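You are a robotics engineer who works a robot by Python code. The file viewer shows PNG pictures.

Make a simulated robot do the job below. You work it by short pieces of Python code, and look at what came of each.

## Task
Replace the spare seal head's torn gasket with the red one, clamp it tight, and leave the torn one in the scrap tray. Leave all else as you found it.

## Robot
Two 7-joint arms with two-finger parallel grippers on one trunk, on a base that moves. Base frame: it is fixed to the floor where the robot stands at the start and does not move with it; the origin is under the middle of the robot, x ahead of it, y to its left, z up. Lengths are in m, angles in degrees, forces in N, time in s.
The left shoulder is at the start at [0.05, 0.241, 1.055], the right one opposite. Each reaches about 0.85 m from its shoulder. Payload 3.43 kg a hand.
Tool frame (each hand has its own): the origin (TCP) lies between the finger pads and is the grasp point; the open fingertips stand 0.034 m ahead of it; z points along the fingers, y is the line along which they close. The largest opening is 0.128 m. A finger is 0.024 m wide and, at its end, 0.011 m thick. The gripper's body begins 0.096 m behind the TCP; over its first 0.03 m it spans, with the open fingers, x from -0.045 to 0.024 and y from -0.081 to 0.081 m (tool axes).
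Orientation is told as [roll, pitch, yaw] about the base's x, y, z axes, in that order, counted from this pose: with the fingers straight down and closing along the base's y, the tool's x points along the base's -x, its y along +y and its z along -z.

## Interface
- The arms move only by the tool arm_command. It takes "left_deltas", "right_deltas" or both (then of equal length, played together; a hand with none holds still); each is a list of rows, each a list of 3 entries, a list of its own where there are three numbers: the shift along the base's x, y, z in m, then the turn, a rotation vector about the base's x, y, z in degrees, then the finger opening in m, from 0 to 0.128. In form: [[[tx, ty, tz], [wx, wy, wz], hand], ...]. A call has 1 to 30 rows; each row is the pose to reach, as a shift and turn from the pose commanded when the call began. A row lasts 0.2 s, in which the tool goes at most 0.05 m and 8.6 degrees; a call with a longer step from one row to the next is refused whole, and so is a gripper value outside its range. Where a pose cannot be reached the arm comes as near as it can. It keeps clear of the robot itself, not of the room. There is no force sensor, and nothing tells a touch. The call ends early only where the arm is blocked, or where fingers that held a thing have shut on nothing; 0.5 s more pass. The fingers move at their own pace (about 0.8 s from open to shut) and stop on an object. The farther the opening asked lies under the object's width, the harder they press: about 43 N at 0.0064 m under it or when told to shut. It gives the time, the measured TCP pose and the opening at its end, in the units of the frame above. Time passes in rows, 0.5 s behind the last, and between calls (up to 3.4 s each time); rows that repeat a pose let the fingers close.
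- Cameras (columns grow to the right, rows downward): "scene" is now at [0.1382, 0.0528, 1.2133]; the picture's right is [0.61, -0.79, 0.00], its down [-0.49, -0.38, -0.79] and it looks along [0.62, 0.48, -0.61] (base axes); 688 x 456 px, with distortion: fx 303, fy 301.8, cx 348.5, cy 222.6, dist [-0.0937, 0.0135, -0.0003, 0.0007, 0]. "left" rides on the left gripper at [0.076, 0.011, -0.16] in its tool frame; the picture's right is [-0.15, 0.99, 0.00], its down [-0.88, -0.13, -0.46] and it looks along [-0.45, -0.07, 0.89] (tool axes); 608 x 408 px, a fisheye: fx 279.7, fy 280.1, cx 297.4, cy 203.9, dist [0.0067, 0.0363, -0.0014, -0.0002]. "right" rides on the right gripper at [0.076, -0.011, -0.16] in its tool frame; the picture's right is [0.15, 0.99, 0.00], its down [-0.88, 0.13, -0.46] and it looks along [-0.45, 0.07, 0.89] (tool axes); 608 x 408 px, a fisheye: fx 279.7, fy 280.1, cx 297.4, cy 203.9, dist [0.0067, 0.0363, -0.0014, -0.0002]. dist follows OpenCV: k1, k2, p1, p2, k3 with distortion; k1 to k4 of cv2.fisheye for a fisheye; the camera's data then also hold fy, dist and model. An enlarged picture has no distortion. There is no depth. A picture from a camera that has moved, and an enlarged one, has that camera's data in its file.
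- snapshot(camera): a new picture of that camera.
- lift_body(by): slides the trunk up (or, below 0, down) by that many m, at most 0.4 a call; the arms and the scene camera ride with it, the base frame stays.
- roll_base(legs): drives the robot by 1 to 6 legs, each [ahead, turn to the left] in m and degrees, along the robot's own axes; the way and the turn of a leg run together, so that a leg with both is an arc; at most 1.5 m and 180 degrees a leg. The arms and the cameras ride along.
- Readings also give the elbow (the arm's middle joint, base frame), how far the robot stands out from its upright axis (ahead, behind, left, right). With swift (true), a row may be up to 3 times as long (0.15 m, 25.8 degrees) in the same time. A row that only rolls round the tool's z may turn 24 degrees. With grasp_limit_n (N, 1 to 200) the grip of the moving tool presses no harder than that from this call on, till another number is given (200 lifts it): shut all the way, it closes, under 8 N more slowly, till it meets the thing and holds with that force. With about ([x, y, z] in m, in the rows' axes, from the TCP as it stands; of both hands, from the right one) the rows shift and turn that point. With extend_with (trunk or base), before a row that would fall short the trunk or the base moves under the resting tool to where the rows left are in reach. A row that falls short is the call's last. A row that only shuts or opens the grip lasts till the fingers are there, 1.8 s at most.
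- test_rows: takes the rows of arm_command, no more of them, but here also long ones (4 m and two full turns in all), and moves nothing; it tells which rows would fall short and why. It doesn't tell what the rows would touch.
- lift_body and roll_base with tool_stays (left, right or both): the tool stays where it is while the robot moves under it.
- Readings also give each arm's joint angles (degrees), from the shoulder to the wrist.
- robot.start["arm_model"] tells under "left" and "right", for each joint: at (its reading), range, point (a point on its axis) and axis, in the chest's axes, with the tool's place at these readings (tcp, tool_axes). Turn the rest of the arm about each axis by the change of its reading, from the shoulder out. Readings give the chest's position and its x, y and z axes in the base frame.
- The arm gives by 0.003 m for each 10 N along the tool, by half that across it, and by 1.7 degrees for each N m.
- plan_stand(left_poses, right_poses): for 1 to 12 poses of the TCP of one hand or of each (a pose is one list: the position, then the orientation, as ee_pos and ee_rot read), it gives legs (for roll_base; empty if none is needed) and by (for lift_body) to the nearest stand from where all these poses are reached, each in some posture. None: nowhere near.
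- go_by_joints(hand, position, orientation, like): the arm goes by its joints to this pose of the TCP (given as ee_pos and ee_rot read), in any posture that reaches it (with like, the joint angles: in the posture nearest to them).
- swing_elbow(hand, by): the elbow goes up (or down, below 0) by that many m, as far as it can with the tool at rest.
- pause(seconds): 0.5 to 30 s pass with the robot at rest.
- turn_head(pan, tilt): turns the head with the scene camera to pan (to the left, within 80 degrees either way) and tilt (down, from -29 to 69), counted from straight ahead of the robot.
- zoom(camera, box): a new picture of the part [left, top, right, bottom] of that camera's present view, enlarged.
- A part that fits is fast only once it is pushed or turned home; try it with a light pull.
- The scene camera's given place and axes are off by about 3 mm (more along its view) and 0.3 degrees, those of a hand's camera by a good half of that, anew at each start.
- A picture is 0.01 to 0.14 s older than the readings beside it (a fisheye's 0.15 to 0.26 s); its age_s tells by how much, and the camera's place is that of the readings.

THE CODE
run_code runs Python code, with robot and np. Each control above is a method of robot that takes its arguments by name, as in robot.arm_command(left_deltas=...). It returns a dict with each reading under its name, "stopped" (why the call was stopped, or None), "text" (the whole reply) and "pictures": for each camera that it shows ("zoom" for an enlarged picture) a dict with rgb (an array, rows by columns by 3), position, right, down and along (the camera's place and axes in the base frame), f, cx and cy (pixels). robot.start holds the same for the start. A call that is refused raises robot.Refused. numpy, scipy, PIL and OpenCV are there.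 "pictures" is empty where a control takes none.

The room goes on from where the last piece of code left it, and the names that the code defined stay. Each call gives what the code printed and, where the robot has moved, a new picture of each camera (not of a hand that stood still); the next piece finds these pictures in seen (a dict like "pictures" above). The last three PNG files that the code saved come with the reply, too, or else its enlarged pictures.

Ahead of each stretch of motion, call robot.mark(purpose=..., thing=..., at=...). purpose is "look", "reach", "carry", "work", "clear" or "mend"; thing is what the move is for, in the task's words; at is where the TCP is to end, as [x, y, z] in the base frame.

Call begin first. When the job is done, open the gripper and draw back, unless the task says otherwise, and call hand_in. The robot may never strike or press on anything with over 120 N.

Request:
begin()

```text
The code runs in /workdir/runs/start0.
clock: 0.0
left_ee_pos: [0.329, 0.3928, 1.0853]
left_ee_rot: [0.0, 0.0, 0.2]
left_grip_width: 0.1278
left_joint angles: [4.6, 126.3, 19.6, 102.1, 131.6, -102.2, 21.9]
left_elbow: [0.0526, 0.4871, 1.247]
right_ee_pos: [0.3048, 0.018, 1.1086]
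right_ee_rot: [0.1, 0.0, 0.0]
right_grip_width: 0.128
right_joint angles: [117.7, 4.8, -64.5, 88.9, -59.8, 115.2, -82.7]
right_elbow: [0.3192, -0.2476, 1.2073]
trunk travel left (down, up): [-0.226, 0.175]
robot x, y, heading: [-0.0019, -0.0024, 0.1]
stands out: [0.384, 0.28, 0.559, 0.311]
chest position: [0.0007, 0.0015, 1.0544]
chest axes: [[1.0, 0.0, 0.0], [0.0, 1.0, 0.0], [0.0, 0.0, 1.0]]
head pan, tilt: [37.8, 37.9]
at 0 s; pictures: scene, right, left
```

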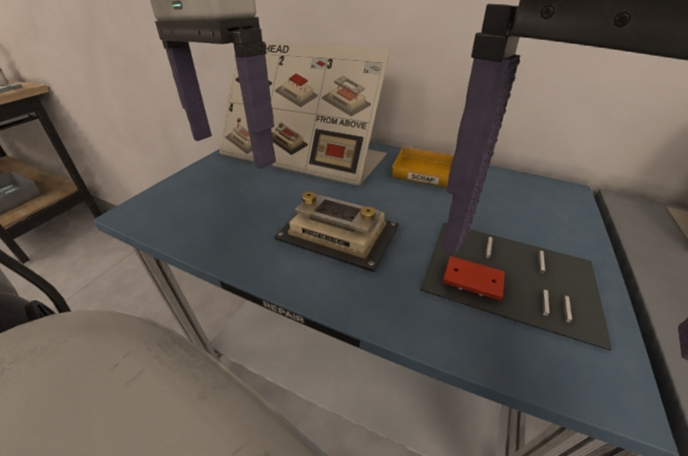

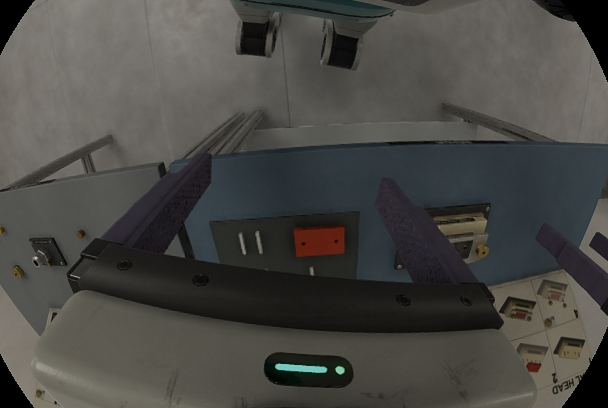

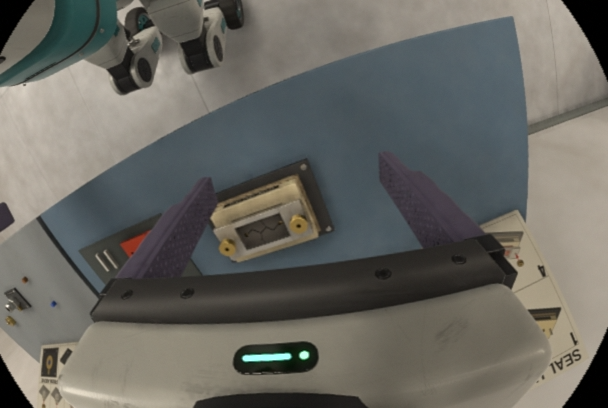

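```python
from PIL import Image
def z(cam, box, name):
    r = robot.zoom(camera=cam, box=box)
    p = r['pictures']['zoom']
    Image.fromarray(p['rgb']).save(name)
    return p
print(robot.start.keys())
print(robot.start['arm_model'])
p1=z('scene',[210,30,400,190],'a.png')
p2=z('scene',[265,175,405,280],'b.png')
p3=z('scene',[410,215,620,355],'c.png')
print({k:v for k,v in p1.items() if k!='rgb'}, p1['rgb'].shape)
print({k:v for k,v in robot.start['pictures']['scene'].items() if k!='rgb'})
print({k:v for k,v in robot.start['pictures']['left'].items() if k!='rgb'})
```

```text
dict_keys(['stopped', 'text', 'clock', 'left_ee_pos', 'left_ee_rot', 'left_grip_width', 'left_joint angles', 'left_elbow', 'right_ee_pos', 'right_ee_rot', 'right_grip_width', 'right_joint angles', 'right_elbow', 'trunk travel left (down, up)', 'robot x, y, heading', 'stands out', 'chest position', 'chest axes', 'head pan, tilt', 'pictures', 'arm_model'])
{'left': {'at': [4.55, 126.27, 19.59, 102.13, 131.57, -102.21, 21.91], 'range': [[-66.0, 170.0], [-23.0, 147.0], [-147.0, 147.0], [2.0, 144.0], [-164.0, 164.0], [-115.0, 115.0], [-172.0, 172.0]], 'point': [[0.05, 0.1767, 0.0], [0.05, 0.2411, 0.0], [0.0456, 0.3161, 0.0548], [0.0538, 0.4871, 0.1897], [0.1438, 0.4672, 0.2231], [0.3289, 0.3931, 0.2664], [0.3289, 0.3931, 0.2114]], 'axis': [[0.0, -1.0, 0.0], [0.9968, 0.0, 0.0794], [0.0469, -0.8063, -0.5897], [0.3945, 0.5573, -0.7306], [-0.9071, 0.3633, -0.2126], [-0.3717, -0.9284, -0.0007], [-0.0013, -0.0003, 1.0]], 'slides': [False, False, False, False, False, False, False], 'tcp': [0.3292, 0.3931, 0.0304], 'tool_axes': [[-1.0, -0.0016, -0.0013], [-0.0016, 1.0, 0.0003], [0.0013, 0.0003, -1.0]]}, 'right': {'at': [117.68, 4.82, -64.53, 88.85, -59.85, 115.16, -82.71], 'range': [[-66.0, 170.0], [-23.0, 147.0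], [-147.0, 147.0], [2.0, 144.0], [-164.0, 164.0], [-115.0, 115.0], [-172.0, 172.0]], 'point': [[0.05, -0.1768, 0.0], [0.05, -0.2412, 0.0], [0.1321, -0.249, 0.043], [0.3209, -0.2492, 0.1518], [0.3276, -0.1651, 0.2017], [0.3041, 0.0181, 0.2885], [0.3041, 0.0181, 0.2335]], 'axis': [[0.0, -1.0, 0.0], [0.4645, 0.0, -0.8856], [0.8824, -0.0841, 0.4629], [-0.4514, -0.4285, 0.7827], [-0.1148, 0.8977, 0.4253], [-0.9919, -0.127, 0.0002], [-0.0002, 0.0, -1.0]], 'slides': [False, False, False, False, False, False, False], 'tcp': [0.3041, 0.0181, 0.0525], 'tool_axes': [[-1.0, -0.0001, 0.0002], [-0.0001, 1.0, 0.0], [-0.0002, 0.0, -1.0]]}}
{'position': array([0.1382, 0.0528, 1.2133]), 'right': array([ 0.6124, -0.7906,  0.    ]), 'down': array([-0.486 , -0.3765, -0.7887]), 'along': array([ 0.6235,  0.483 , -0.6148]), 'f': 794.1, 'cx': 466.8, 'cy': 538.4, 'age_s': 0.127} (452, 688, 3)
{'position': array([0.1382, 0.0528, 1.2133]), 'right': array([ 0.6124, -0.7906,  0.    ]), 'down': array([-0.486 , -0.3765, -0.7887]), 'along': array([ 0.6235,  0.483 , -0.6148]), 'f': 303.0, 'cx': 348.5, 'cy': 222.6, 'fy': 301.8, 'dist': array([-0.0937,  0.0135, -0.0003,  0.0007,  0.    ]), 'model': 'radial', 'age_s': 0.127}
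{'position': array([0.253 , 0.4042, 1.2455]), 'right': array([1.444e-01, 9.896e-01, 6.000e-04]), 'down': array([ 0.8799, -0.1287,  0.4574]), 'along': array([ 0.4526, -0.0656, -0.8893]), 'f': 279.7, 'cx': 297.4, 'cy': 203.9, 'fy': 280.1, 'dist': array([ 0.0067,  0.0363, -0.0014, -0.0002]), 'model': 'fisheye', 'age_s': 0.185}
at 0 s; pictures: a.png, b.png, c.png
```

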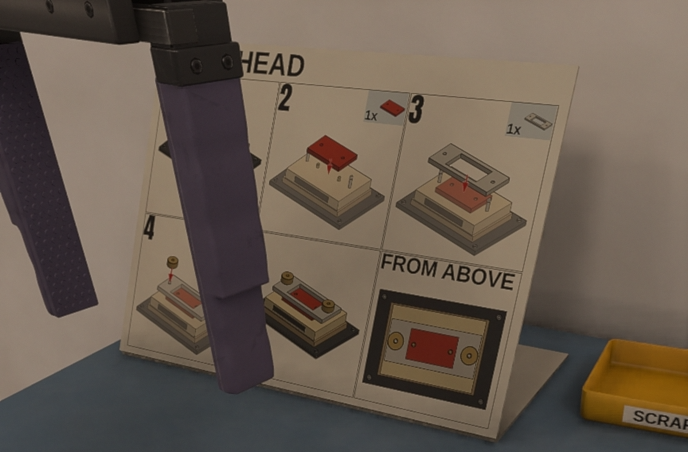

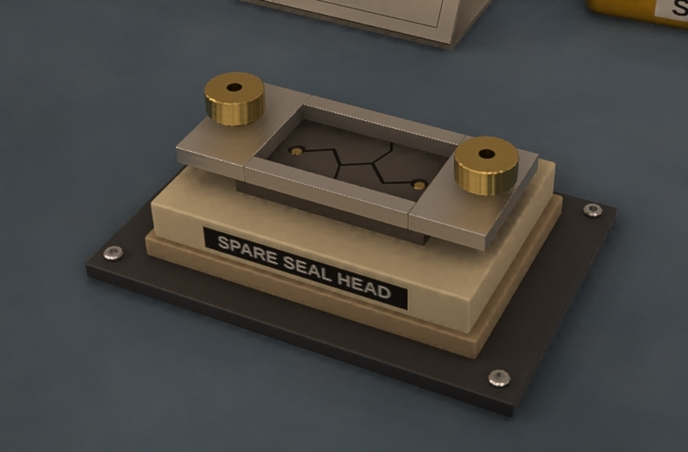

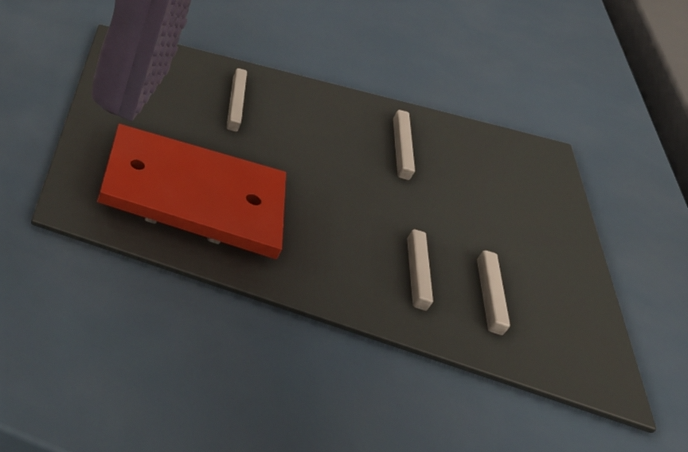

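```python
p4=z('scene',[270,50,385,126],'a.png')
p5=z('scene',[215,100,330,176],'b.png')
p6=z('left',[195,155,345,275],'c.png')
```

```text
at 0 s; pictures: a.png, b.png, c.png
```

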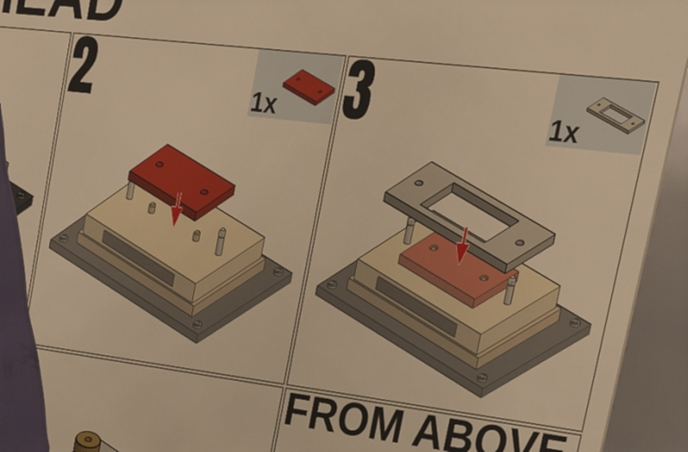

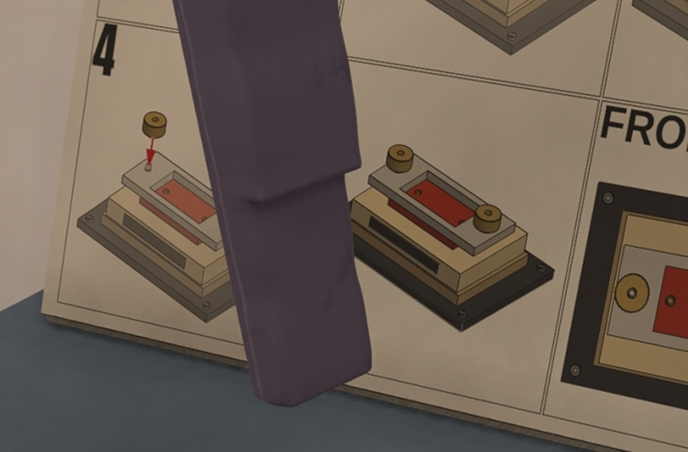

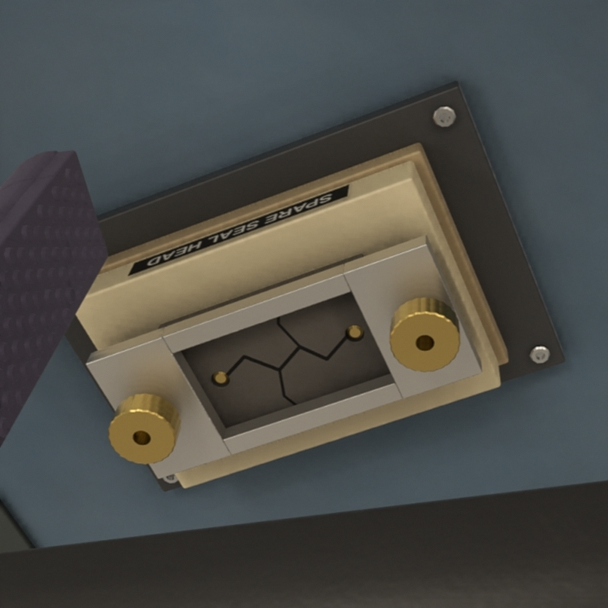

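```python
p7=z('right',[200,195,370,290],'a.png')
p8=z('right',[480,270,608,408],'b.png')
p9=z('right',[400,190,510,275],'c.png')
```

```text
at 0 s; pictures: a.png, b.png, c.png
```

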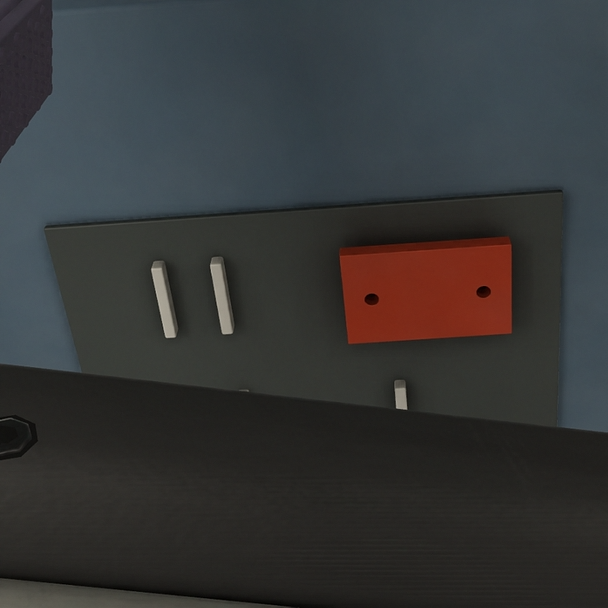

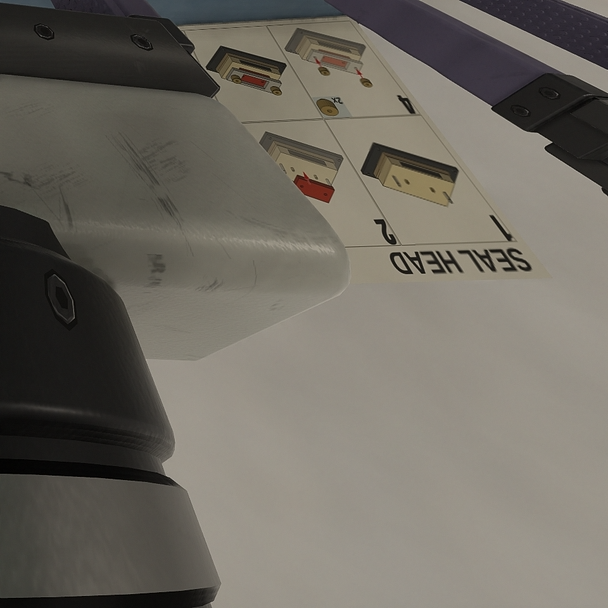

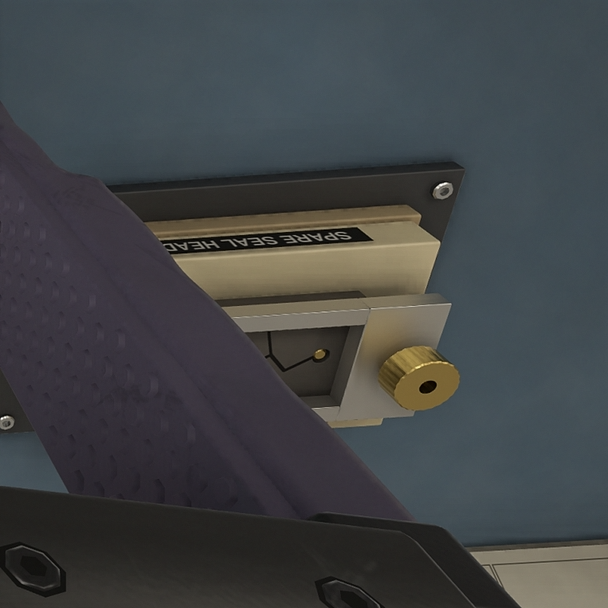

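```python
import cv2
np.set_printoptions(precision=4, suppress=True, linewidth=150)
def ray(p,u,v):
    if 'dist' in p and p.get('model') in ('radial','fisheye'):
        K=np.array([[p['f'],0,p['cx']],[0,p['fy'],p['cy']],[0,0,1]])
        pt=np.array([[[u,v]]],float)
        if p['model']=='radial': x,y=cv2.undistortPoints(pt,K,np.array(p['dist']))[0,0]
        else: x,y=cv2.fisheye.undistortPoints(pt,K,np.array(p['dist']))[0,0]
    else:
        x=(u-p['cx'])/p['f']; y=(v-p['cy'])/p.get('fy',p['f'])
    d=x*np.array(p['right'])+y*np.array(p['down'])+np.array(p['along'])
    return np.array(p['position']), d/np.linalg.norm(d)
def tri(*obs):
    A=np.zeros((3,3));b=np.zeros(3);rs=[]
    for p,u,v in obs:
        o,d=ray(p,u,v);M=np.eye(3)-np.outer(d,d);A+=M;b+=M@o;rs.append((o,M))
    X=np.linalg.solve(A,b)
    return X,[round(float(np.linalg.norm(M@(X-o)))*1000,1) for o,M in rs]
def onz(p,u,v,zz):
    o,d=ray(p,u,v);return o+d*(zz-o[2])/d[2]
def proj(p,X):
    d=np.array(X)-np.array(p['position'])
    x,y,w=d@np.array(p['right']),d@np.array(p['down']),d@np.array(p['along'])
    return np.array([p['cx']+p['f']*x/w,p['cy']+p.get('fy',p['f'])*y/w]).T
for p in (p2,p6,p9,p3,p7): print({k:v for k,v in p.items() if k!='rgb'})
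print('nutL',tri((p2,234,88),(p6,425,343),(p9,428,387)))
print('nutL sl',tri((p2,234,88),(p6,425,343)))
print('nutL lr',tri((p6,425,343),(p9,428,387)))
print('nutR',tri((p2,486,154),(p6,141,437)))
print('pinL',tri((p2,296,150),(p6,355,332),(p9,320,354)))
print('pinR',tri((p2,419,185),(p6,221,378)))
print('screw near L',tri((p2,113,252),(p6,444,116),(p9,443,190)))
print('screw far R',tri((p2,593,209),(p9,6,423)))
print('plate near L',tri((p2,177,148),(p6,428,243),(p9,451,304)))
print('plate near R',tri((p2,487,237),(p6,89,362)))
print('plate far L',tri((p6,481,372),(p9,414,415)))
print('red hole L',tri((p3,137,164),(p7,484,291)))
print('red hole R',tri((p3,253,200),(p7,371,299)))
for n,a,b in [('nearL',(99,193),(512,244)),('nearR',(281,249),(340,255)),('farL',(119,124),(512,333)),('farR',(287,172),(349,344))]:
    print('red',n,tri((p3,*a),(p7,*b)))
print('mat nearL',tri((p3,33,220),(p7,562,192)))
print('mat nearR',tri((p3,655,428),(p7,45,228)))
```

```text
{'position': array([0.1382, 0.0528, 1.2133]), 'right': array([ 0.6124, -0.7906,  0.    ]), 'down': array([-0.486 , -0.3765, -0.7887]), 'along': array([ 0.6235,  0.483 , -0.6148]), 'f': 1286.3, 'cx': 402.5, 'cy': 204.8, 'age_s': 0.127}
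{'position': array([0.253 , 0.4042, 1.2455]), 'right': array([0.1444, 0.9896, 0.0006]), 'down': array([ 0.8799, -0.1287,  0.4574]), 'along': array([ 0.4526, -0.0656, -0.8893]), 'f': 1073.2, 'cx': 419.4, 'cy': 257.3, 'age_s': 0.185}
{'position': array([0.2265, 0.0065, 1.2675]), 'right': array([-0.1462,  0.9892,  0.0013]), 'down': array([0.8803, 0.1295, 0.4564]), 'along': array([ 0.4514,  0.0678, -0.8898]), 'f': 1069.9, 'cx': -410.8, 'cy': 166.1, 'age_s': 0.226}
{'position': array([0.1382, 0.0528, 1.2133]), 'right': array([ 0.6124, -0.7906,  0.    ]), 'down': array([-0.486 , -0.3765, -0.7887]), 'along': array([ 0.6235,  0.483 , -0.6148]), 'f': 879.2, 'cx': -179.3, 'cy': 25.2, 'age_s': 0.127}
{'position': array([0.2265, 0.0065, 1.2675]), 'right': array([-0.1462,  0.9892,  0.0013]), 'down': array([0.8803, 0.1295, 0.4564]), 'along': array([ 0.4514,  0.0678, -0.8898]), 'f': 937.9, 'cx': 350.9, 'cy': 164.5, 'age_s': 0.226}
nutL (array([0.4474, 0.3782, 0.9283]), [0.9, 0.4, 0.6])
nutL sl (array([0.4468, 0.3782, 0.9288]), [0.6, 0.6])
nutL lr (array([0.4478, 0.3779, 0.9283]), [0.0, 0.0])
nutR (array([0.4715, 0.2705, 0.9288]), [0.5, 0.5])
pinL (array([0.4534, 0.3512, 0.9049]), [1.1, 0.3, 0.9])
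pinR (array([0.4656, 0.2976, 0.9051]), [0.5, 0.5])
screw near L (array([0.386 , 0.3942, 0.8726]), [0.9, 0.5, 0.8])
screw far R (array([0.5399, 0.2577, 0.8648]), [0.9, 0.9])
plate near L (array([0.4173, 0.3835, 0.9126]), [0.4, 0.1, 0.4])
plate near R (array([0.4479, 0.2531, 0.9119]), [0.1, 0.1])
plate far L (array([0.472 , 0.3953, 0.9139]), [0.0, 0.0])
red hole L (array([0.4865, 0.1146, 0.8767]), [1.6, 1.6])
red hole R (array([0.5022, 0.0597, 0.8731]), [1.8, 1.8])
red nearL (array([0.4588, 0.1229, 0.8739]), [1.3, 1.3])
red nearR (array([0.4762, 0.0401, 0.8763]), [1.8, 1.8])
red farL (array([0.5114, 0.1347, 0.8746]), [1.2, 1.2])
red farR (array([0.5306, 0.052 , 0.8748]), [1.3, 1.3])
mat nearL (array([0.4327, 0.1442, 0.8621]), [1.5, 1.5])
mat nearR (array([ 0.4918, -0.108 ,  0.8608]), [2.2, 2.2])
at 0 s; pictures: none, as the robot has not moved
```

```python
S0=robot.start['pictures']['scene']; L0=robot.start['pictures']['left']; R0=robot.start['pictures']['right']
print('card bottom L',onz(p1,121,352,0.862),'R',onz(p1,497,439,0.862), 'foot back',onz(p1,568,354,0.862))
o,d=ray(p1,578,65)
for zz in (1.05,1.08,1.1,1.12): print('card top R',onz(p1,578,65,zz))
for n,pts in dict(railA=[(241,70),(234,123)],railB=[(402,111),(406,171)],railC=[(418,231),(424,301)],railD=[(488,252),(499,325)]).items():
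    print(n,[onz(p3,*q,0.867) for q in pts])
print('railA near',tri((p3,234,123),(p7,400,385)))
print('railC near',tri((p3,424,301),(p7,217,263)),'far',tri((p3,418,231),(p7,226,334)))
print('mat far',onz(p3,100,25,0.861),onz(p3,571,145,0.861))
p10=z('scene',[375,125,495,205],'a.png')
p11=z('scene',[285,180,385,246],'b.png')
p12=z('left',[150,100,450,300],'c.png')
print('table corners',onz(S0,95,222,0.86),onz(S0,592,187,0.86),onz(S0,640,448,0.86))
```

```text
card bottom L [0.5232 0.8014 0.862 ] R [0.6199 0.3932 0.862 ] foot back [0.801 0.435 0.862]
card top R [1.2662 0.7266 1.05  ]
card top R [1.059  0.6028 1.08  ]
card top R [0.9208 0.5203 1.1   ]
card top R [0.7827 0.4378 1.12  ]
railA [array([0.6095, 0.0982, 0.867 ]), array([0.5608, 0.087 , 0.867 ])]
railB [array([0.6293, 0.0145, 0.867 ]), array([0.5797, 0.0037, 0.867 ])]
railC [array([ 0.5392, -0.0088,  0.867 ]), array([ 0.4962, -0.0185,  0.867 ])]
railD [array([ 0.5457, -0.0378,  0.867 ]), array([ 0.5027, -0.0473,  0.867 ])]
railA near (array([0.5625, 0.0855, 0.8647]), [1.8, 1.8])
railC near (array([ 0.4971, -0.0205,  0.8653]), [1.8, 1.8]) far (array([ 0.5441, -0.0118,  0.8617]), [2.3, 2.3])
mat far [0.6072 0.1857 0.861 ] [ 0.6649 -0.0657  0.861 ]
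table corners [0.181  0.7406 0.86  ] [ 0.9657 -0.0473  0.86  ] [ 0.3793 -0.1424  0.86  ]
at 0 s; pictures: a.png, b.png, c.png
```

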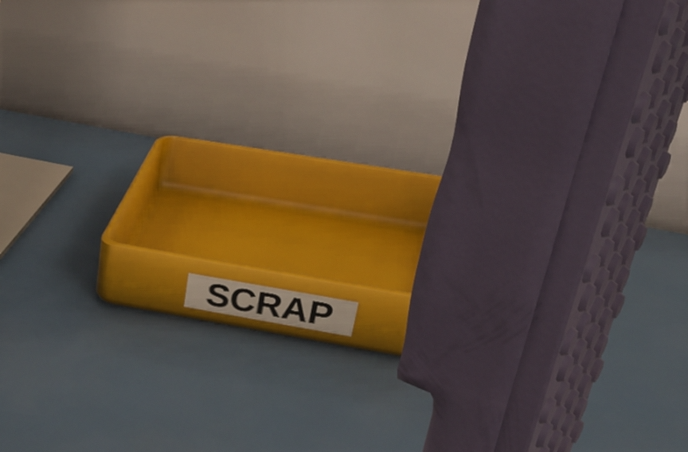

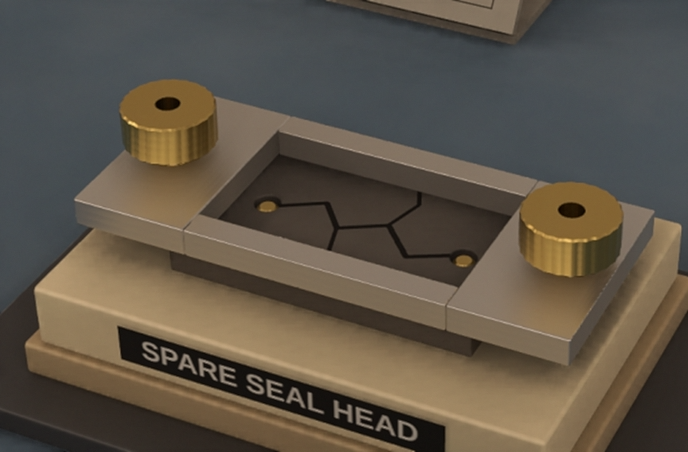

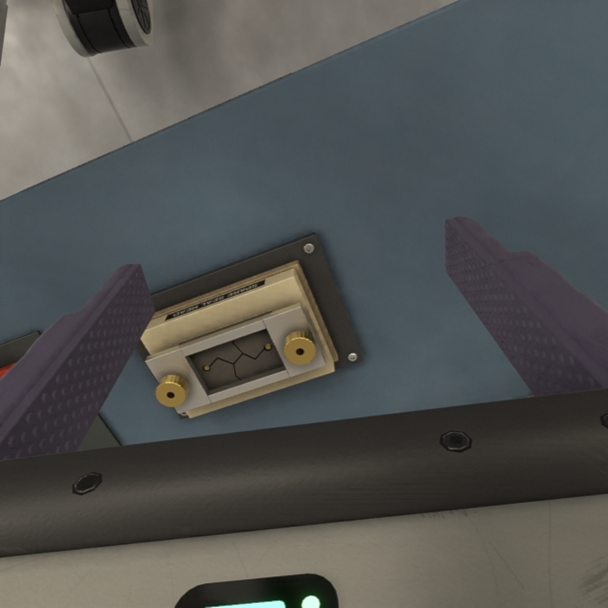

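```python
from scipy.spatial.transform import Rotation as Rot
a=onz(p10,103,301,0.86); print('tray near-left bottom',a, 'near bottom at label centre',onz(p10,268,330,0.86),onz(p10,400,351,0.86))
for zz in (0.885,0.89,0.895): print(zz,onz(p10,103,241,zz),onz(p10,162,137,zz),onz(p10,270,270,zz))
for zz in (0.875,): print('label',onz(p10,270,304,zz))
print(robot.start['text'])
def rows_to(dp,dw,g,n=1): return [[list(np.array(dp)*(i+1)/n),list(np.array(dw)*(i+1)/n),g] for i in range(n)]
P0=np.array(robot.start['left_ee_pos'])
for name,P,yaw in [('nutL',[0.4474,0.3782,0.949],-150),('nutL',[0.4474,0.3782,0.949],150),('nutR',[0.4715,0.2705,0.949],-150),('rest',[0.595,0.05,0.90],-77),('rest',[0.595,0.05,0.90],103),('red',[0.494,0.087,0.90],-77),('red',[0.494,0.087,0.90],13),('tray',[0.75,0.27,0.91],-77),('tray',[0.75,0.27,0.91],13)]:
    r=robot.test_rows(left_deltas=rows_to(np.array(P)-P0,[0,0,yaw],0.06,4))
    print(name,yaw,r['text'])
print(r.keys())
```

```text
tray near-left bottom [0.6981 0.3545 0.86  ] near bottom at label centre [0.7195 0.2867 0.86  ] [0.7374 0.2358 0.86  ]
0.885 [0.703  0.3601 0.885 ] [0.812  0.3933 0.885 ] [0.7233 0.2919 0.885 ]
0.89 [0.6944 0.3554 0.89  ] [0.8018 0.3881 0.89  ] [0.7144 0.2882 0.89  ]
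0.895 [0.6858 0.3507 0.895 ] [0.7915 0.3829 0.895 ] [0.7054 0.2846 0.895 ]
label [0.7145 0.2858 0.875 ]
clock: 0.0
left_ee_pos: [0.329, 0.3928, 1.0853]
left_ee_rot: [0.0, 0.0, 0.2]
left_grip_width: 0.1278
left_joint angles: [4.6, 126.3, 19.6, 102.1, 131.6, -102.2, 21.9]
left_elbow: [0.0526, 0.4871, 1.247]
right_ee_pos: [0.3048, 0.018, 1.1086]
right_ee_rot: [0.1, 0.0, 0.0]
right_grip_width: 0.128
right_joint angles: [117.7, 4.8, -64.5, 88.9, -59.8, 115.2, -82.7]
right_elbow: [0.3192, -0.2476, 1.2073]
trunk travel left (down, up): [-0.226, 0.175]
robot x, y, heading: [-0.0019, -0.0024, 0.1]
stands out: [0.384, 0.28, 0.559, 0.311]
chest position: [0.0007, 0.0015, 1.0544]
chest axes: [[1.0, 0.0, 0.0], [0.0, 1.0, 0.0], [0.0, 0.0, 1.0]]
head pan, tilt: [37.8, 37.9]
nutL -150 every row is in reach
nutL 150 every row is in reach
nutR -150 every row is in reach
rest -77 left hand would fall short: row 3, 4 (row 3: joint 1, 2 at its end (1 is at the shoulder); short by 0.05 m and 8.0 degrees; another posture of the arm reaches the last pose; with extend_with the robot looks for a place from which the rows are in reach)
rest 103 left hand would fall short: row 3, 4 (row 3: joint 1, 2 at its end (1 is at the shoulder); short by 0.051 m and 11.0 degrees; another posture of the arm reaches the last pose; with extend_with the robot looks for a place from which the rows are in reach)
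red -77 left hand would fall short: row 4 (row 4: joint 1, 2 at its end (1 is at the shoulder); short by 0.071 m and 14.0 degrees; another posture of the arm reaches the last pose; with extend_with the robot looks for a place from which the rows are in reach)
red 13 left hand would fall short: row 4 (row 4: joint 1, 2 at its end (1 is at the shoulder); short by 0.072 m and 3.0 degrees; another posture of the arm reaches the last pose; with extend_with the robot looks for a place from which the rows are in reach)
tray -77 left hand would fall short: row 3, 4 (row 3: joint 1, 2 at its end (1 is at the shoulder); short by 0.066 m and 10.0 degrees; no clear posture reaches the last pose from here; it does with the base 0.2 m ahead and 0.0 to the left; with extend_with the robot looks for a place from which the rows are in reach)
tray 13 left hand would fall short: row 3, 4 (row 3: joint 1, 2 at its end (1 is at the shoulder); short by 0.066 m and 2.0 degrees; no clear posture reaches the last pose from here; it does with the base 0.2 m ahead and 0.0 to the left; with extend_with the robot looks for a place from which the rows are in reach)
dict_keys(['stopped', 'text', 'left hand would fall short', 'pictures'])
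at 0 s; pictures: scene
```

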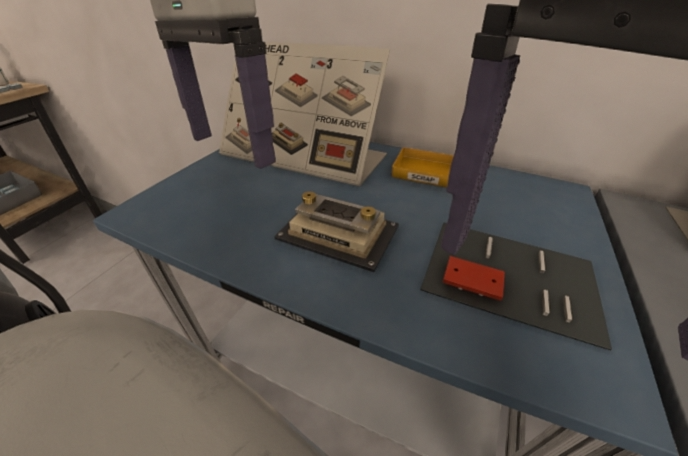

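```python
from scipy.optimize import least_squares
AM=robot.start['arm_model']
RD=np.diag([-1.,1,-1])
def fk(q,hand='left',chest=np.array([0,0,1.055]),allpts=False):
    m=AM[hand];R=np.eye(3);t=np.zeros(3);pts=[]
    for i in range(7):
        a=np.array(m['axis'][i]);a=a/np.linalg.norm(a);p=np.array(m['point'][i])
        pts.append(R@p+t+chest)
        Ri=Rot.from_rotvec(a*np.radians(q[i]-m['at'][i])).as_matrix()
        t=t+R@(p-Ri@p);R=R@Ri
    P=R@np.array(m['tcp'])+t+chest;T=R@np.array(m['tool_axes']).T
    return (P,T,pts) if allpts else (P,T)
def RPY(r,p,y): return Rot.from_euler('xyz',[r,p,y],degrees=True).as_matrix()@RD
def ik(P,T,q0,hand='left',chest=np.array([0,0,1.055]),w=1e-5):
    rg=np.array(AM[hand]['range']);q0=np.clip(q0,rg[:,0]+1,rg[:,1]-1)
    def f(q):
        p,t=fk(q,hand,chest)
        return np.r_[p-P,0.3*Rot.from_matrix(t@T.T).as_rotvec(),w*(q-q0)]
    s=least_squares(f,q0,bounds=(rg[:,0],rg[:,1]))
    return s.x,np.linalg.norm(s.fun[:6])
qL=np.array(robot.start['left_joint angles'])
print(fk(qL,allpts=True))
for ch in (1.055,1.155):
  for q0 in ([110,45,70,70,120,-105,0],[110,45,70,70,-60,105,0],[110,45,-70,70,120,-105,0]):
    print(ch,q0)
    for name,P,o in [('nutL',[0.4474,0.3782,0.949],(0,0,0)),('nutR',[0.4715,0.2705,0.949],(0,0,0)),('rest',[0.595,0.05,0.90],(0,0,0)),('red',[0.494,0.087,0.90],(0,0,0)),('tray',[0.745,0.295,0.90],(0,-25,13))]:
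        q,e=ik(np.array(P),RPY(*o),np.array(q0,float),chest=np.array([0,0,ch]));print('  ',name,q.round(0),round(e,4))
poses=[[0.4474,0.3782,0.949,0,0,0],[0.4715,0.2705,0.949,0,0,0],[0.595,0.05,0.90,0,0,-77],[0.494,0.087,0.90,0,0,-77]]
print(robot.plan_stand(left_poses=poses+[[0.76,0.30,0.90,0,0,13]])['text'])
print(robot.plan_stand(left_poses=poses+[[0.745,0.295,0.90,0,-25,13]])['text'])
print(robot.plan_stand(left_poses=poses+[[0.745,0.295,0.90,0,-30,13]])['text'])
```

```text
(array([0.3293, 0.393 , 1.0859]), array([[-1.    , -0.0016,  0.0026],
       [-0.0016,  1.    ,  0.0001],
       [-0.0026,  0.0001, -1.    ]]), [array([0.05  , 0.1767, 1.055 ]), array([0.05  , 0.2411, 1.055 ]), array([0.0455, 0.3161, 1.1098]), array([0.0536, 0.487 , 1.2448]), array([0.1436, 0.4671, 1.2783]), array([0.3287, 0.3931, 1.3219]), array([0.3287, 0.3931, 1.2669])])
1.055 [110, 45, 70, 70, 120, -105, 0]
   nutL [170.  21. 147. 115. 164. -39. -26.] 0.1527
   nutR [  97.  -11.  147.    2.  164. -115.   -4.] 0.3001
   rest [ 84. -23. 147.   2. 164. -85.  27.] 0.2914
   red [  86.  -23.  147.    2.  164. -102.   19.] 0.3116
   tray [ 83.  10. -28.  28.  23. -84.  16.] 0.0
1.055 [110, 45, 70, 70, -60, 105, 0]
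   nutL [ 89. -23.  65.  94.  89. 115. 109.] 0.0086
   nutR [ 98. -23.  77.  71.  88. 115. 131.] 0.0796
   rest [114. -23. 147.  39.  46.  85. 172.] 0.0684
   red [118. -23. 147.  47.  45.  91. 172.] 0.1049
   tray [  84.    0.   12.   23.  164.   83. -172.] 0.0048
1.055 [110, 45, -70, 70, 120, -105, 0]
   nutL [ 103.   65.  -83.   95.   98. -108.   32.] 0.0
   nutR [ 104.   50.  -86.   95.  101. -104.   46.] 0.0
   rest [100.   2. -93.  42.  98. -95.  41.] 0.0
   red [101.  23. -91.  85. 100. -94.  62.] 0.0
   tray [ 97.  17. -96.  28.  86. -71.  26.] 0.0
1.155 [110, 45, 70, 70, 120, -105, 0]
   nutL [170.  29. 147. 122. 164. -27. -27.] 0.1365
   nutR [  82.  -17.  147.    2.  164. -102.   15.] 0.3014
   rest [ 73. -23. 147.   2. 164. -70.  37.] 0.2589
   red [ 72. -23. 147.   2. 164. -83.  33.] 0.2854
   tray [ 73.  10. -26.  30.  21. -75.  17.] 0.0
1.155 [110, 45, 70, 70, -60, 105, 0]
   nutL [120. -23. 123. 100.  64.  67. 116.] 0.0
   nutR [ 69. -23.  54.  81. 115. 115. 133.] 0.0751
   rest [104. -23. 147.  38.  47.  75. 172.] 0.0665
   red [106. -23. 147.  46.  46.  81. 172.] 0.1082
   tray [  73.   -0.   13.   27.  164.   75. -172.] 0.0038
1.155 [110, 45, -70, 70, 120, -105, 0]
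   nutL [ 92.  68. -88. 100.  92. -94.  32.] 0.0
   nutR [ 93.  53. -89. 100.  92. -93.  47.] 0.0
   rest [ 90.   3. -95.  46.  94. -86.  42.] 0.0
   red [ 89.  23. -93.  87.  90. -87.  63.] 0.0
   tray [ 88.  17. -96.  30.  84. -62.  28.] 0.0
legs: [[0.0, 45.0], [0.1061, 0.0], [0.0, -75.0]]
by: 0.0
legs: [[0.075, 0.0], [0.0, -15.0]]
by: 0.0
legs: [[0.075, 0.0], [0.0, -15.0]]
by: 0.0
at 0 s; pictures: scene
```

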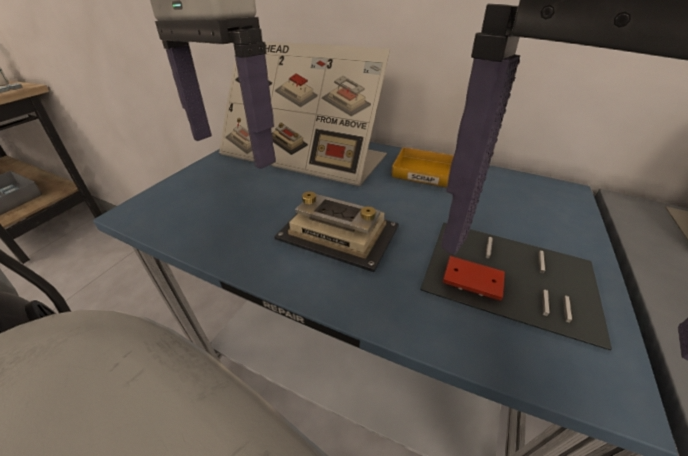

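```python
for pz in poses+[[0.745,0.295,0.90,0,-25,13],[0.74,0.295,0.895,0,-30,13],[0.74,0.295,0.95,0,-30,13],[0.735,0.295,0.895,0,-35,13]]:
    print(pz, robot.plan_stand(left_poses=[pz])['text'].replace('\n',' '))
qT,e=ik(np.array([0.4474,0.3782,0.99]),RPY(0,0,-190),np.array([115,62,-72,95,105,-105,-160.]))
print(qT,e,fk(qT,allpts=True)[2][3])
for s in np.linspace(0,1,9):
    P,T,pts=fk(qL+(qT-qL)*s,allpts=True);print(P,T[:,2],pts[3])
```

```text
[0.4474, 0.3782, 0.949, 0, 0, 0] legs: [] by: 0.0
[0.4715, 0.2705, 0.949, 0, 0, 0] legs: [] by: 0.0
[0.595, 0.05, 0.9, 0, 0, -77] legs: [[0.0, -45.0], [0.1061, 0.0], [0.0, 45.0]] by: 0.0
[0.494, 0.087, 0.9, 0, 0, -77] legs: [] by: 0.0
[0.745, 0.295, 0.9, 0, -25, 13] legs: [[0.075, 0.0], [0.0, -15.0]] by: 0.0
[0.74, 0.295, 0.895, 0, -30, 13] legs: [[0.075, 0.0], [0.0, -15.0]] by: 0.0
[0.74, 0.295, 0.95, 0, -30, 13] legs: [[0.075, 0.0], [0.0, -15.0]] by: 0.0
[0.735, 0.295, 0.895, 0, -35, 13] legs: [[0.075, 0.0]] by: 0.0
[ 107.4866   62.3119  -82.1584   91.655    99.4467 -112.9201 -158.1697] 2.489026774624424e-07 [0.2034 0.5064 1.1062]
[0.3293 0.393  1.0859] [ 0.0026  0.0001 -1.    ] [0.0536 0.487  1.2448]
[0.3155 0.4421 1.0709] [ 0.0545 -0.0921 -0.9943] [0.0242 0.5129 1.2032]
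[0.3102 0.4707 1.042 ] [ 0.0839 -0.1885 -0.9785] [0.0139 0.5326 1.1562]
[0.3178 0.4787 1.0084] [ 0.0872 -0.2735 -0.9579] [0.0229 0.5454 1.1116]
[0.3375 0.469  0.9793] [ 0.0655 -0.3289 -0.9421] [0.0489 0.551  1.0764]
[0.365  0.4472 0.9611] [ 0.0281 -0.3377 -0.9408] [0.0868 0.5496 1.0563]
[0.3948 0.4202 0.9565] [-0.0077 -0.2874 -0.9578] [0.13   0.5413 1.0545]
[0.4231 0.3952 0.9661] [-0.0217 -0.1731 -0.9847] [0.1712 0.5267 1.0719]
[0.4474 0.3782 0.99  ] [ 0.  0. -1.] [0.2034 0.5064 1.1062]
at 0 s; pictures: scene
```

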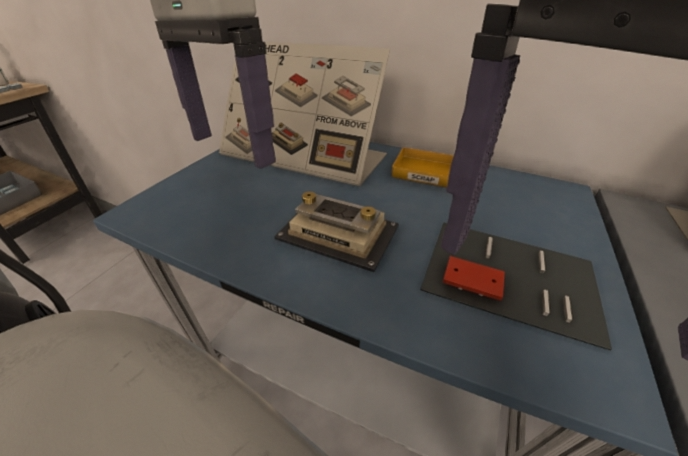

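```python
qT,e=ik(np.array([0.4474,0.3782,1.035]),RPY(0,0,-190),np.array([128,55,-95,88,85,-108,-160.]))
print(qT,e,fk(qT,allpts=True)[2][3])
low=1
for s in np.linspace(0,1,11):
    P,T,pts=fk(qL+(qT-qL)*s,allpts=True)
    tips=[P+T@np.array([0,sg*0.075,0.034]) for sg in (1,-1)]
    low=min(low,tips[0][2],tips[1][2])
print('lowest tip',low)
def show(r):
    print('t',r['clock'],'stopped',r['stopped'],'\n pos',r['left_ee_pos'],'rot',r['left_ee_rot'],'grip',r['left_grip_width'],'\n q',r['left_joint angles'],'chest',r['chest position'],'base',r['robot x, y, heading'])
if low>0.94 and e<1e-4:
    robot.mark(purpose='reach',thing='left clamp nut of the spare seal head',at=[0.4474,0.3782,0.949])
    r=robot.go_by_joints(hand='left',position=[0.4474,0.3782,1.035],orientation=[0,0,170],like=[float(x) for x in qT])
    print(r['text'])
```

```text
[ 121.6806   59.0876  -94.487    86.2514  105.464  -113.5398 -160.2435] 3.642582390033725e-07 [0.201  0.4968 1.1464]
lowest tip 0.9270562170596323
at 0 s; pictures: none, as the robot has not moved
```

```python
H=[0.4474,0.3782,1.06]
qT,e=ik(np.array(H),RPY(0,0,-190),np.array([128,55,-95,88,85,-108,-160.]))
print(qT,e,fk(qT,allpts=True)[2][3])
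dmin=1
for s in np.linspace(0,1,11):
    P,T,pts=fk(qL+(qT-qL)*s,allpts=True)
    tips=[P+T@np.array([0,sg*0.075,0.034]) for sg in (1,-1)]
    d=min(np.linalg.norm(t-np.array([0.4474,0.3782,0.925])) for t in tips);dmin=min(d,dmin)
    print(tips,round(d,3))
```

```text
[ 126.5017   56.7772  -97.7848   82.6534  107.6206 -114.9999 -161.5712] 7.754667581079593e-07 [0.2015 0.4895 1.1638]
[array([0.3292, 0.468 , 1.0519]), array([0.3295, 0.318 , 1.0519])] 0.183
[array([0.3326, 0.5064, 1.0376]), array([0.303 , 0.36  , 1.0511])] 0.193
[array([0.3444, 0.5244, 1.0138]), array([0.2796, 0.3911, 1.0362])] 0.2
[array([0.3664, 0.5203, 0.9886]), array([0.265 , 0.4122, 1.0121])] 0.175
[array([0.3951, 0.4955, 0.9696]), array([0.2631, 0.4257, 0.9844])] 0.136
[array([0.4238, 0.4547, 0.9612]), array([0.2752, 0.4339, 0.959 ])] 0.088
[array([0.4455, 0.4058, 0.9635]), array([0.3009, 0.439 , 0.9416])] 0.047
[array([0.456 , 0.3581, 0.9734]), array([0.3374, 0.4424, 0.937 ])] 0.053
[array([0.4554, 0.321 , 0.9872]), array([0.3804, 0.4451, 0.9487])] 0.085
[array([0.4469, 0.3019, 1.0039]), array([0.4237, 0.4479, 0.9785])] 0.091
[array([0.4344, 0.3043, 1.026 ]), array([0.4604, 0.4521, 1.026 ])] 0.126
at 0 s; pictures: none, as the robot has not moved
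```

```python
H=[0.4474,0.3782,1.055]
qT,e=ik(np.array(H),RPY(0,0,-190),np.array([135,57,-108,83,98,-105,-160.]))
print(qT,e)
robot.mark(purpose='reach',thing='left clamp nut of the spare seal head',at=[0.4474,0.3782,0.949])
r=robot.go_by_joints(hand='left',position=H,orientation=[0,0,170],like=[float(x) for x in qT])
print(r['text'])
```

```text
[ 132.1449   56.4981 -106.8811   83.4088  110.8117 -111.1286 -162.6186] 2.738178842518559e-07
clock: 4.7
left_ee_pos: [0.4467, 0.3777, 1.0548]
left_ee_rot: [0.1, -0.1, 169.9]
left_grip_width: 0.1278
left_joint angles: [127.9, 57.1, -100.7, 83.5, 108.6, -113.4, -161.7]
left_elbow: [0.1981, 0.491, 1.1648]
right_ee_pos: [0.3047, 0.0181, 1.1085]
right_ee_rot: [0.1, 0.0, 0.0]
right_grip_width: 0.128
right_joint angles: [117.7, 4.9, -64.7, 89.0, -59.8, 115.0, -82.7]
right_elbow: [0.3223, -0.2466, 1.2071]
trunk travel left (down, up): [-0.226, 0.175]
robot x, y, heading: [-0.0019, -0.0024, 0.1]
stands out: [0.546, 0.28, 0.554, 0.311]
chest position: [0.0007, 0.0015, 1.0549]
chest axes: [[1.0, 0.0, 0.0], [0.0, 1.0, 0.0], [0.0, 0.0, 1.0]]
head pan, tilt: [37.8, 37.9]
at 5 s; pictures: scene, left
```

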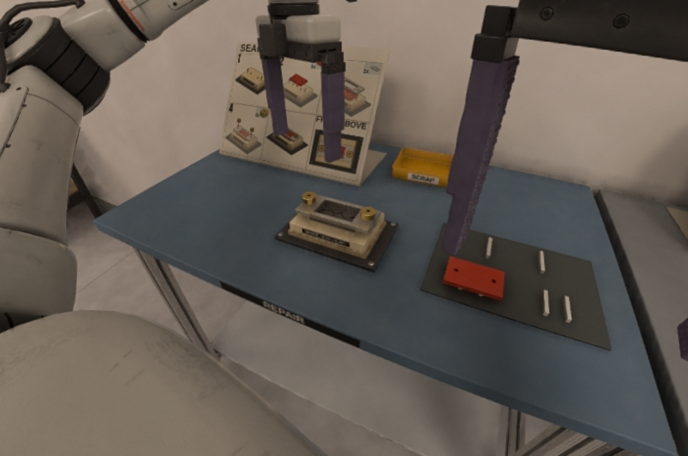

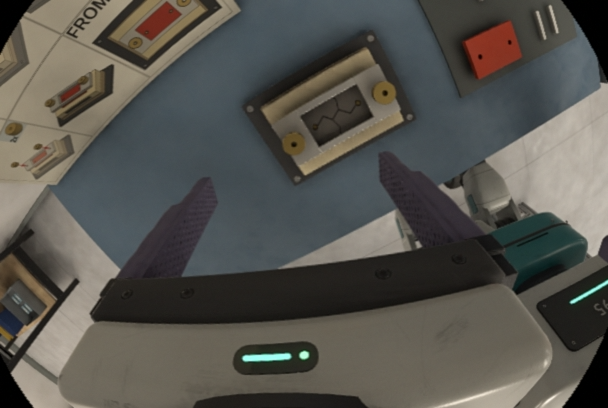

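```python
r1=r
q1=z('left',[265,60,410,170],'a.png')
q2=z('scene',[210,35,330,165],'b.png')
q3=z('left',[450,0,570,100],'c.png')
print({k:v for k,v in q1.items() if k!='rgb'})
```

```text
{'position': array([0.5188, 0.3551, 1.2147]), 'right': array([-0.3178, -0.9481,  0.0025]), 'down': array([-0.8432,  0.2839,  0.4564]), 'along': array([-0.4336,  0.1429, -0.8897]), 'f': 1025.6, 'cx': 130.4, 'cy': 671.0, 'age_s': 0.178}
at 5 s; pictures: a.png, b.png, c.png
```

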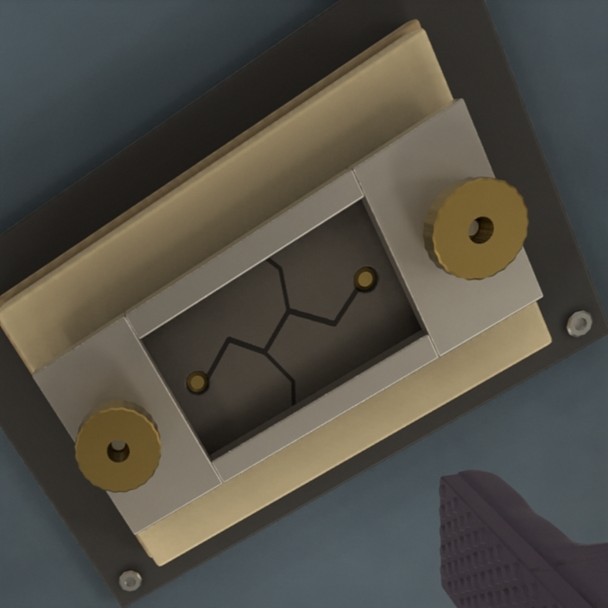

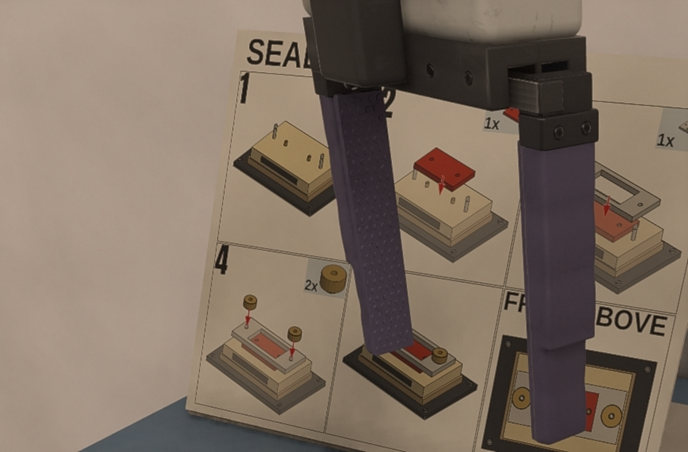

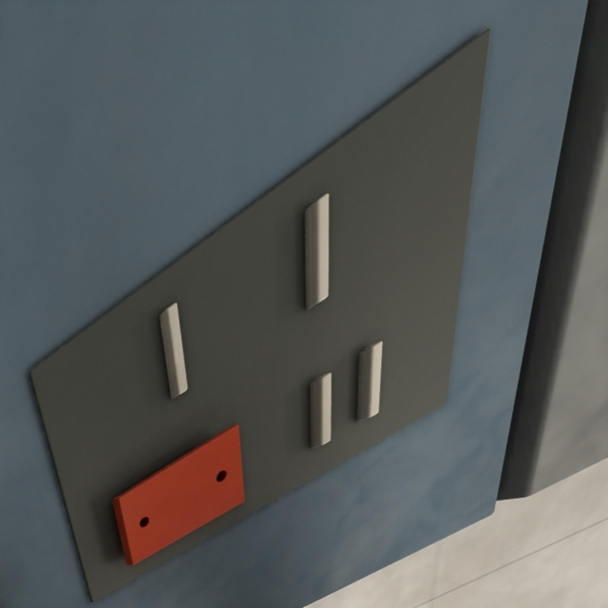

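```python
print('nutL',tri((p6,425,343),(q1,118,451)), onz(p6,425,343,0.928),onz(q1,118,451,0.928),onz(p2,234,88,0.928))
print('nutR',tri((p6,141,437),(q1,481,230)), onz(p6,141,437,0.928),onz(q1,481,230,0.928),onz(p2,486,154,0.928))
print('pinL',tri((p6,355,332),(q1,197,382)),'pinR',tri((p6,221,378),(q1,366,278)))
print('plate',tri((p6,428,243),(q1,135,534)),tri((p6,481,372),(q1,34,375)),tri((p6,89,362),(q1,542,297)))
print('screws',tri((p6,444,116),(q1,130,581)),tri((q1,579,323),(p2,499,377)))
print('red',tri((q3,144,522),(p3,137,164),(p7,484,291)),tri((q3,222,476),(p3,253,200),(p7,371,299)))
q4=z('left',[180,110,420,270],'a.png')
q5=z('left',[258,110,328,180],'b.png')
q6=z('scene',[260,110,375,230],'c.png')
```

```text
nutL (array([0.4468, 0.38  , 0.9306]), [2.0, 2.0]) [0.448  0.3779 0.928 ] [0.4466 0.3822 0.928 ] [0.4467 0.3788 0.928 ]
nutR (array([0.4712, 0.2732, 0.93  ]), [2.3, 2.3]) [0.4727 0.2699 0.928 ] [0.4713 0.275  0.928 ] [0.4718 0.2711 0.928 ]
pinL (array([0.4529, 0.3534, 0.9069]), [2.1, 2.1]) pinR (array([0.4653, 0.2999, 0.9067]), [2.0, 2.0])
plate (array([0.4167, 0.3852, 0.9146]), [1.7, 1.7]) (array([0.4715, 0.3972, 0.9155]), [1.9, 1.9]) (array([0.4463, 0.2563, 0.9148]), [1.8, 1.8])
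screws (array([0.3866, 0.3963, 0.8739]), [2.3, 2.3]) (array([0.4251, 0.232 , 0.8699]), [1.7, 1.7])
red (array([0.4835, 0.1151, 0.8783]), [3.3, 1.6, 2.8]) (array([0.4959, 0.0602, 0.8783]), [3.3, 1.6, 3.3])
at 5 s; pictures: a.png, b.png, c.png
```

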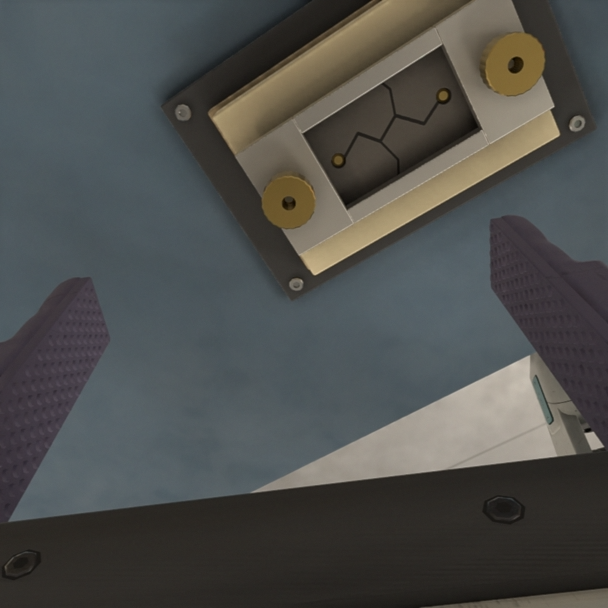

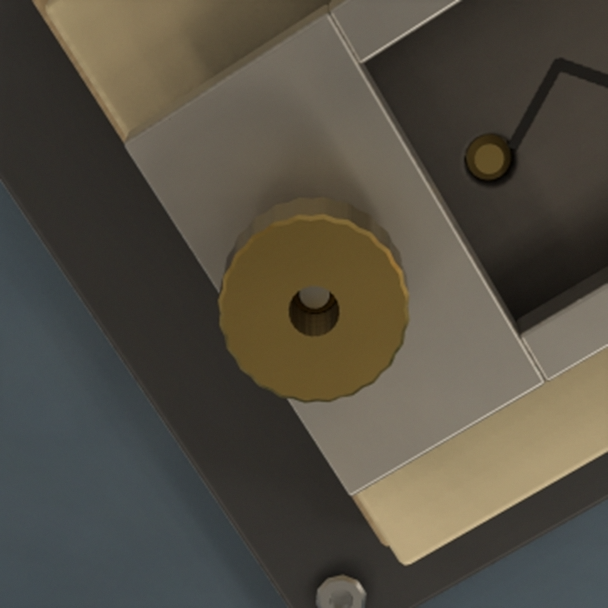

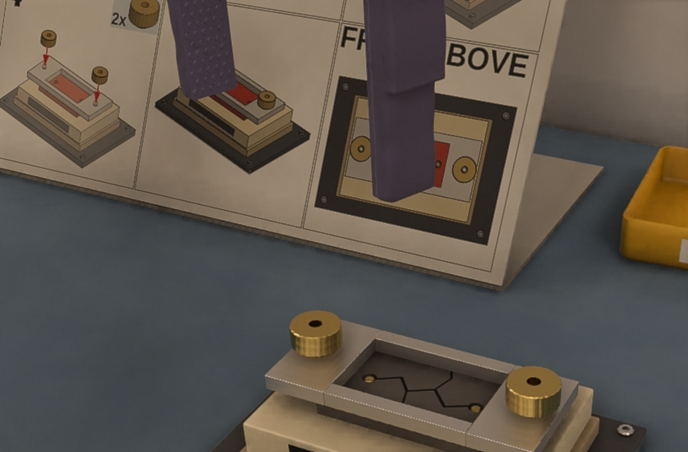

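```python
T1=RPY(0,0,170);P1=np.array(H)
def camtool(p,P,T): 
    return T.T@(np.array(p['position'])-P), T.T@np.array([p['right'],p['down'],p['along']]).T
print(camtool(q4,P1,T1)); print(camtool(p6,np.array([0.3292,0.3931,1.0854]),np.array(AM['left']['tool_axes']).T))
print(camtool(q4,np.array(r1['left_ee_pos']),RPY(*r1['left_ee_rot'])))
pts=[T1.T@(onz(q4,*uv,1.055-0.034)-P1) for uv in [(90,278),(109,338),(490,219),(490,280)]]
print(np.array(pts),np.mean(pts,0))
print(T1.T@(onz(q5,314,310,0.929)-P1))
print('nut dia',np.linalg.norm(onz(q5,220,310,0.929)-onz(q5,408,310,0.929)),'hole',np.linalg.norm(onz(q5,289,310,0.929)-onz(q5,339,310,0.929)),'stud tip',np.linalg.norm(onz(q5,299,296,0.92)-onz(q5,329,296,0.92)))
print('gasket hole',np.linalg.norm(onz(q5,464,158,0.905)-onz(q5,516,158,0.905)),'pin',np.linalg.norm(onz(q5,467,158,0.903)-onz(q5,511,158,0.903)),'pin tip',np.linalg.norm(onz(q5,474,158,0.905)-onz(q5,503,158,0.905)))
```

```text
(array([ 0.0743,  0.0104, -0.1597]), array([[-0.1483, -0.8797, -0.4518],
       [ 0.9889, -0.1332, -0.0654],
       [-0.0025, -0.4564,  0.8897]]))
(array([ 0.076 ,  0.0113, -0.1602]), array([[-0.146 , -0.8803, -0.4513],
       [ 0.9894, -0.13  , -0.0666],
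       [-0.0001, -0.4563,  0.8899]]))
(array([ 0.0747,  0.0099, -0.16  ]), array([[-0.1466, -0.8807, -0.4504],
       [ 0.9891, -0.1308, -0.0662],
       [-0.0005, -0.4551,  0.8904]]))
[[ 0.0085 -0.0664  0.034 ]
 [-0.0135 -0.0664  0.034 ]
 [ 0.0089  0.0617  0.034 ]
 [-0.0115  0.0614  0.034 ]] [-0.0019 -0.0024  0.034 ]
[-0.0011 -0.0037  0.126 ]
nut dia 0.023969782780176196 hole 0.006374942163605531 stud tip 0.003934238761749379
gasket hole 0.0069737119152370715 pin 0.005938927069309738 pin tip 0.0038891728594753878
at 5 s; pictures: none, as the robot has not moved
```

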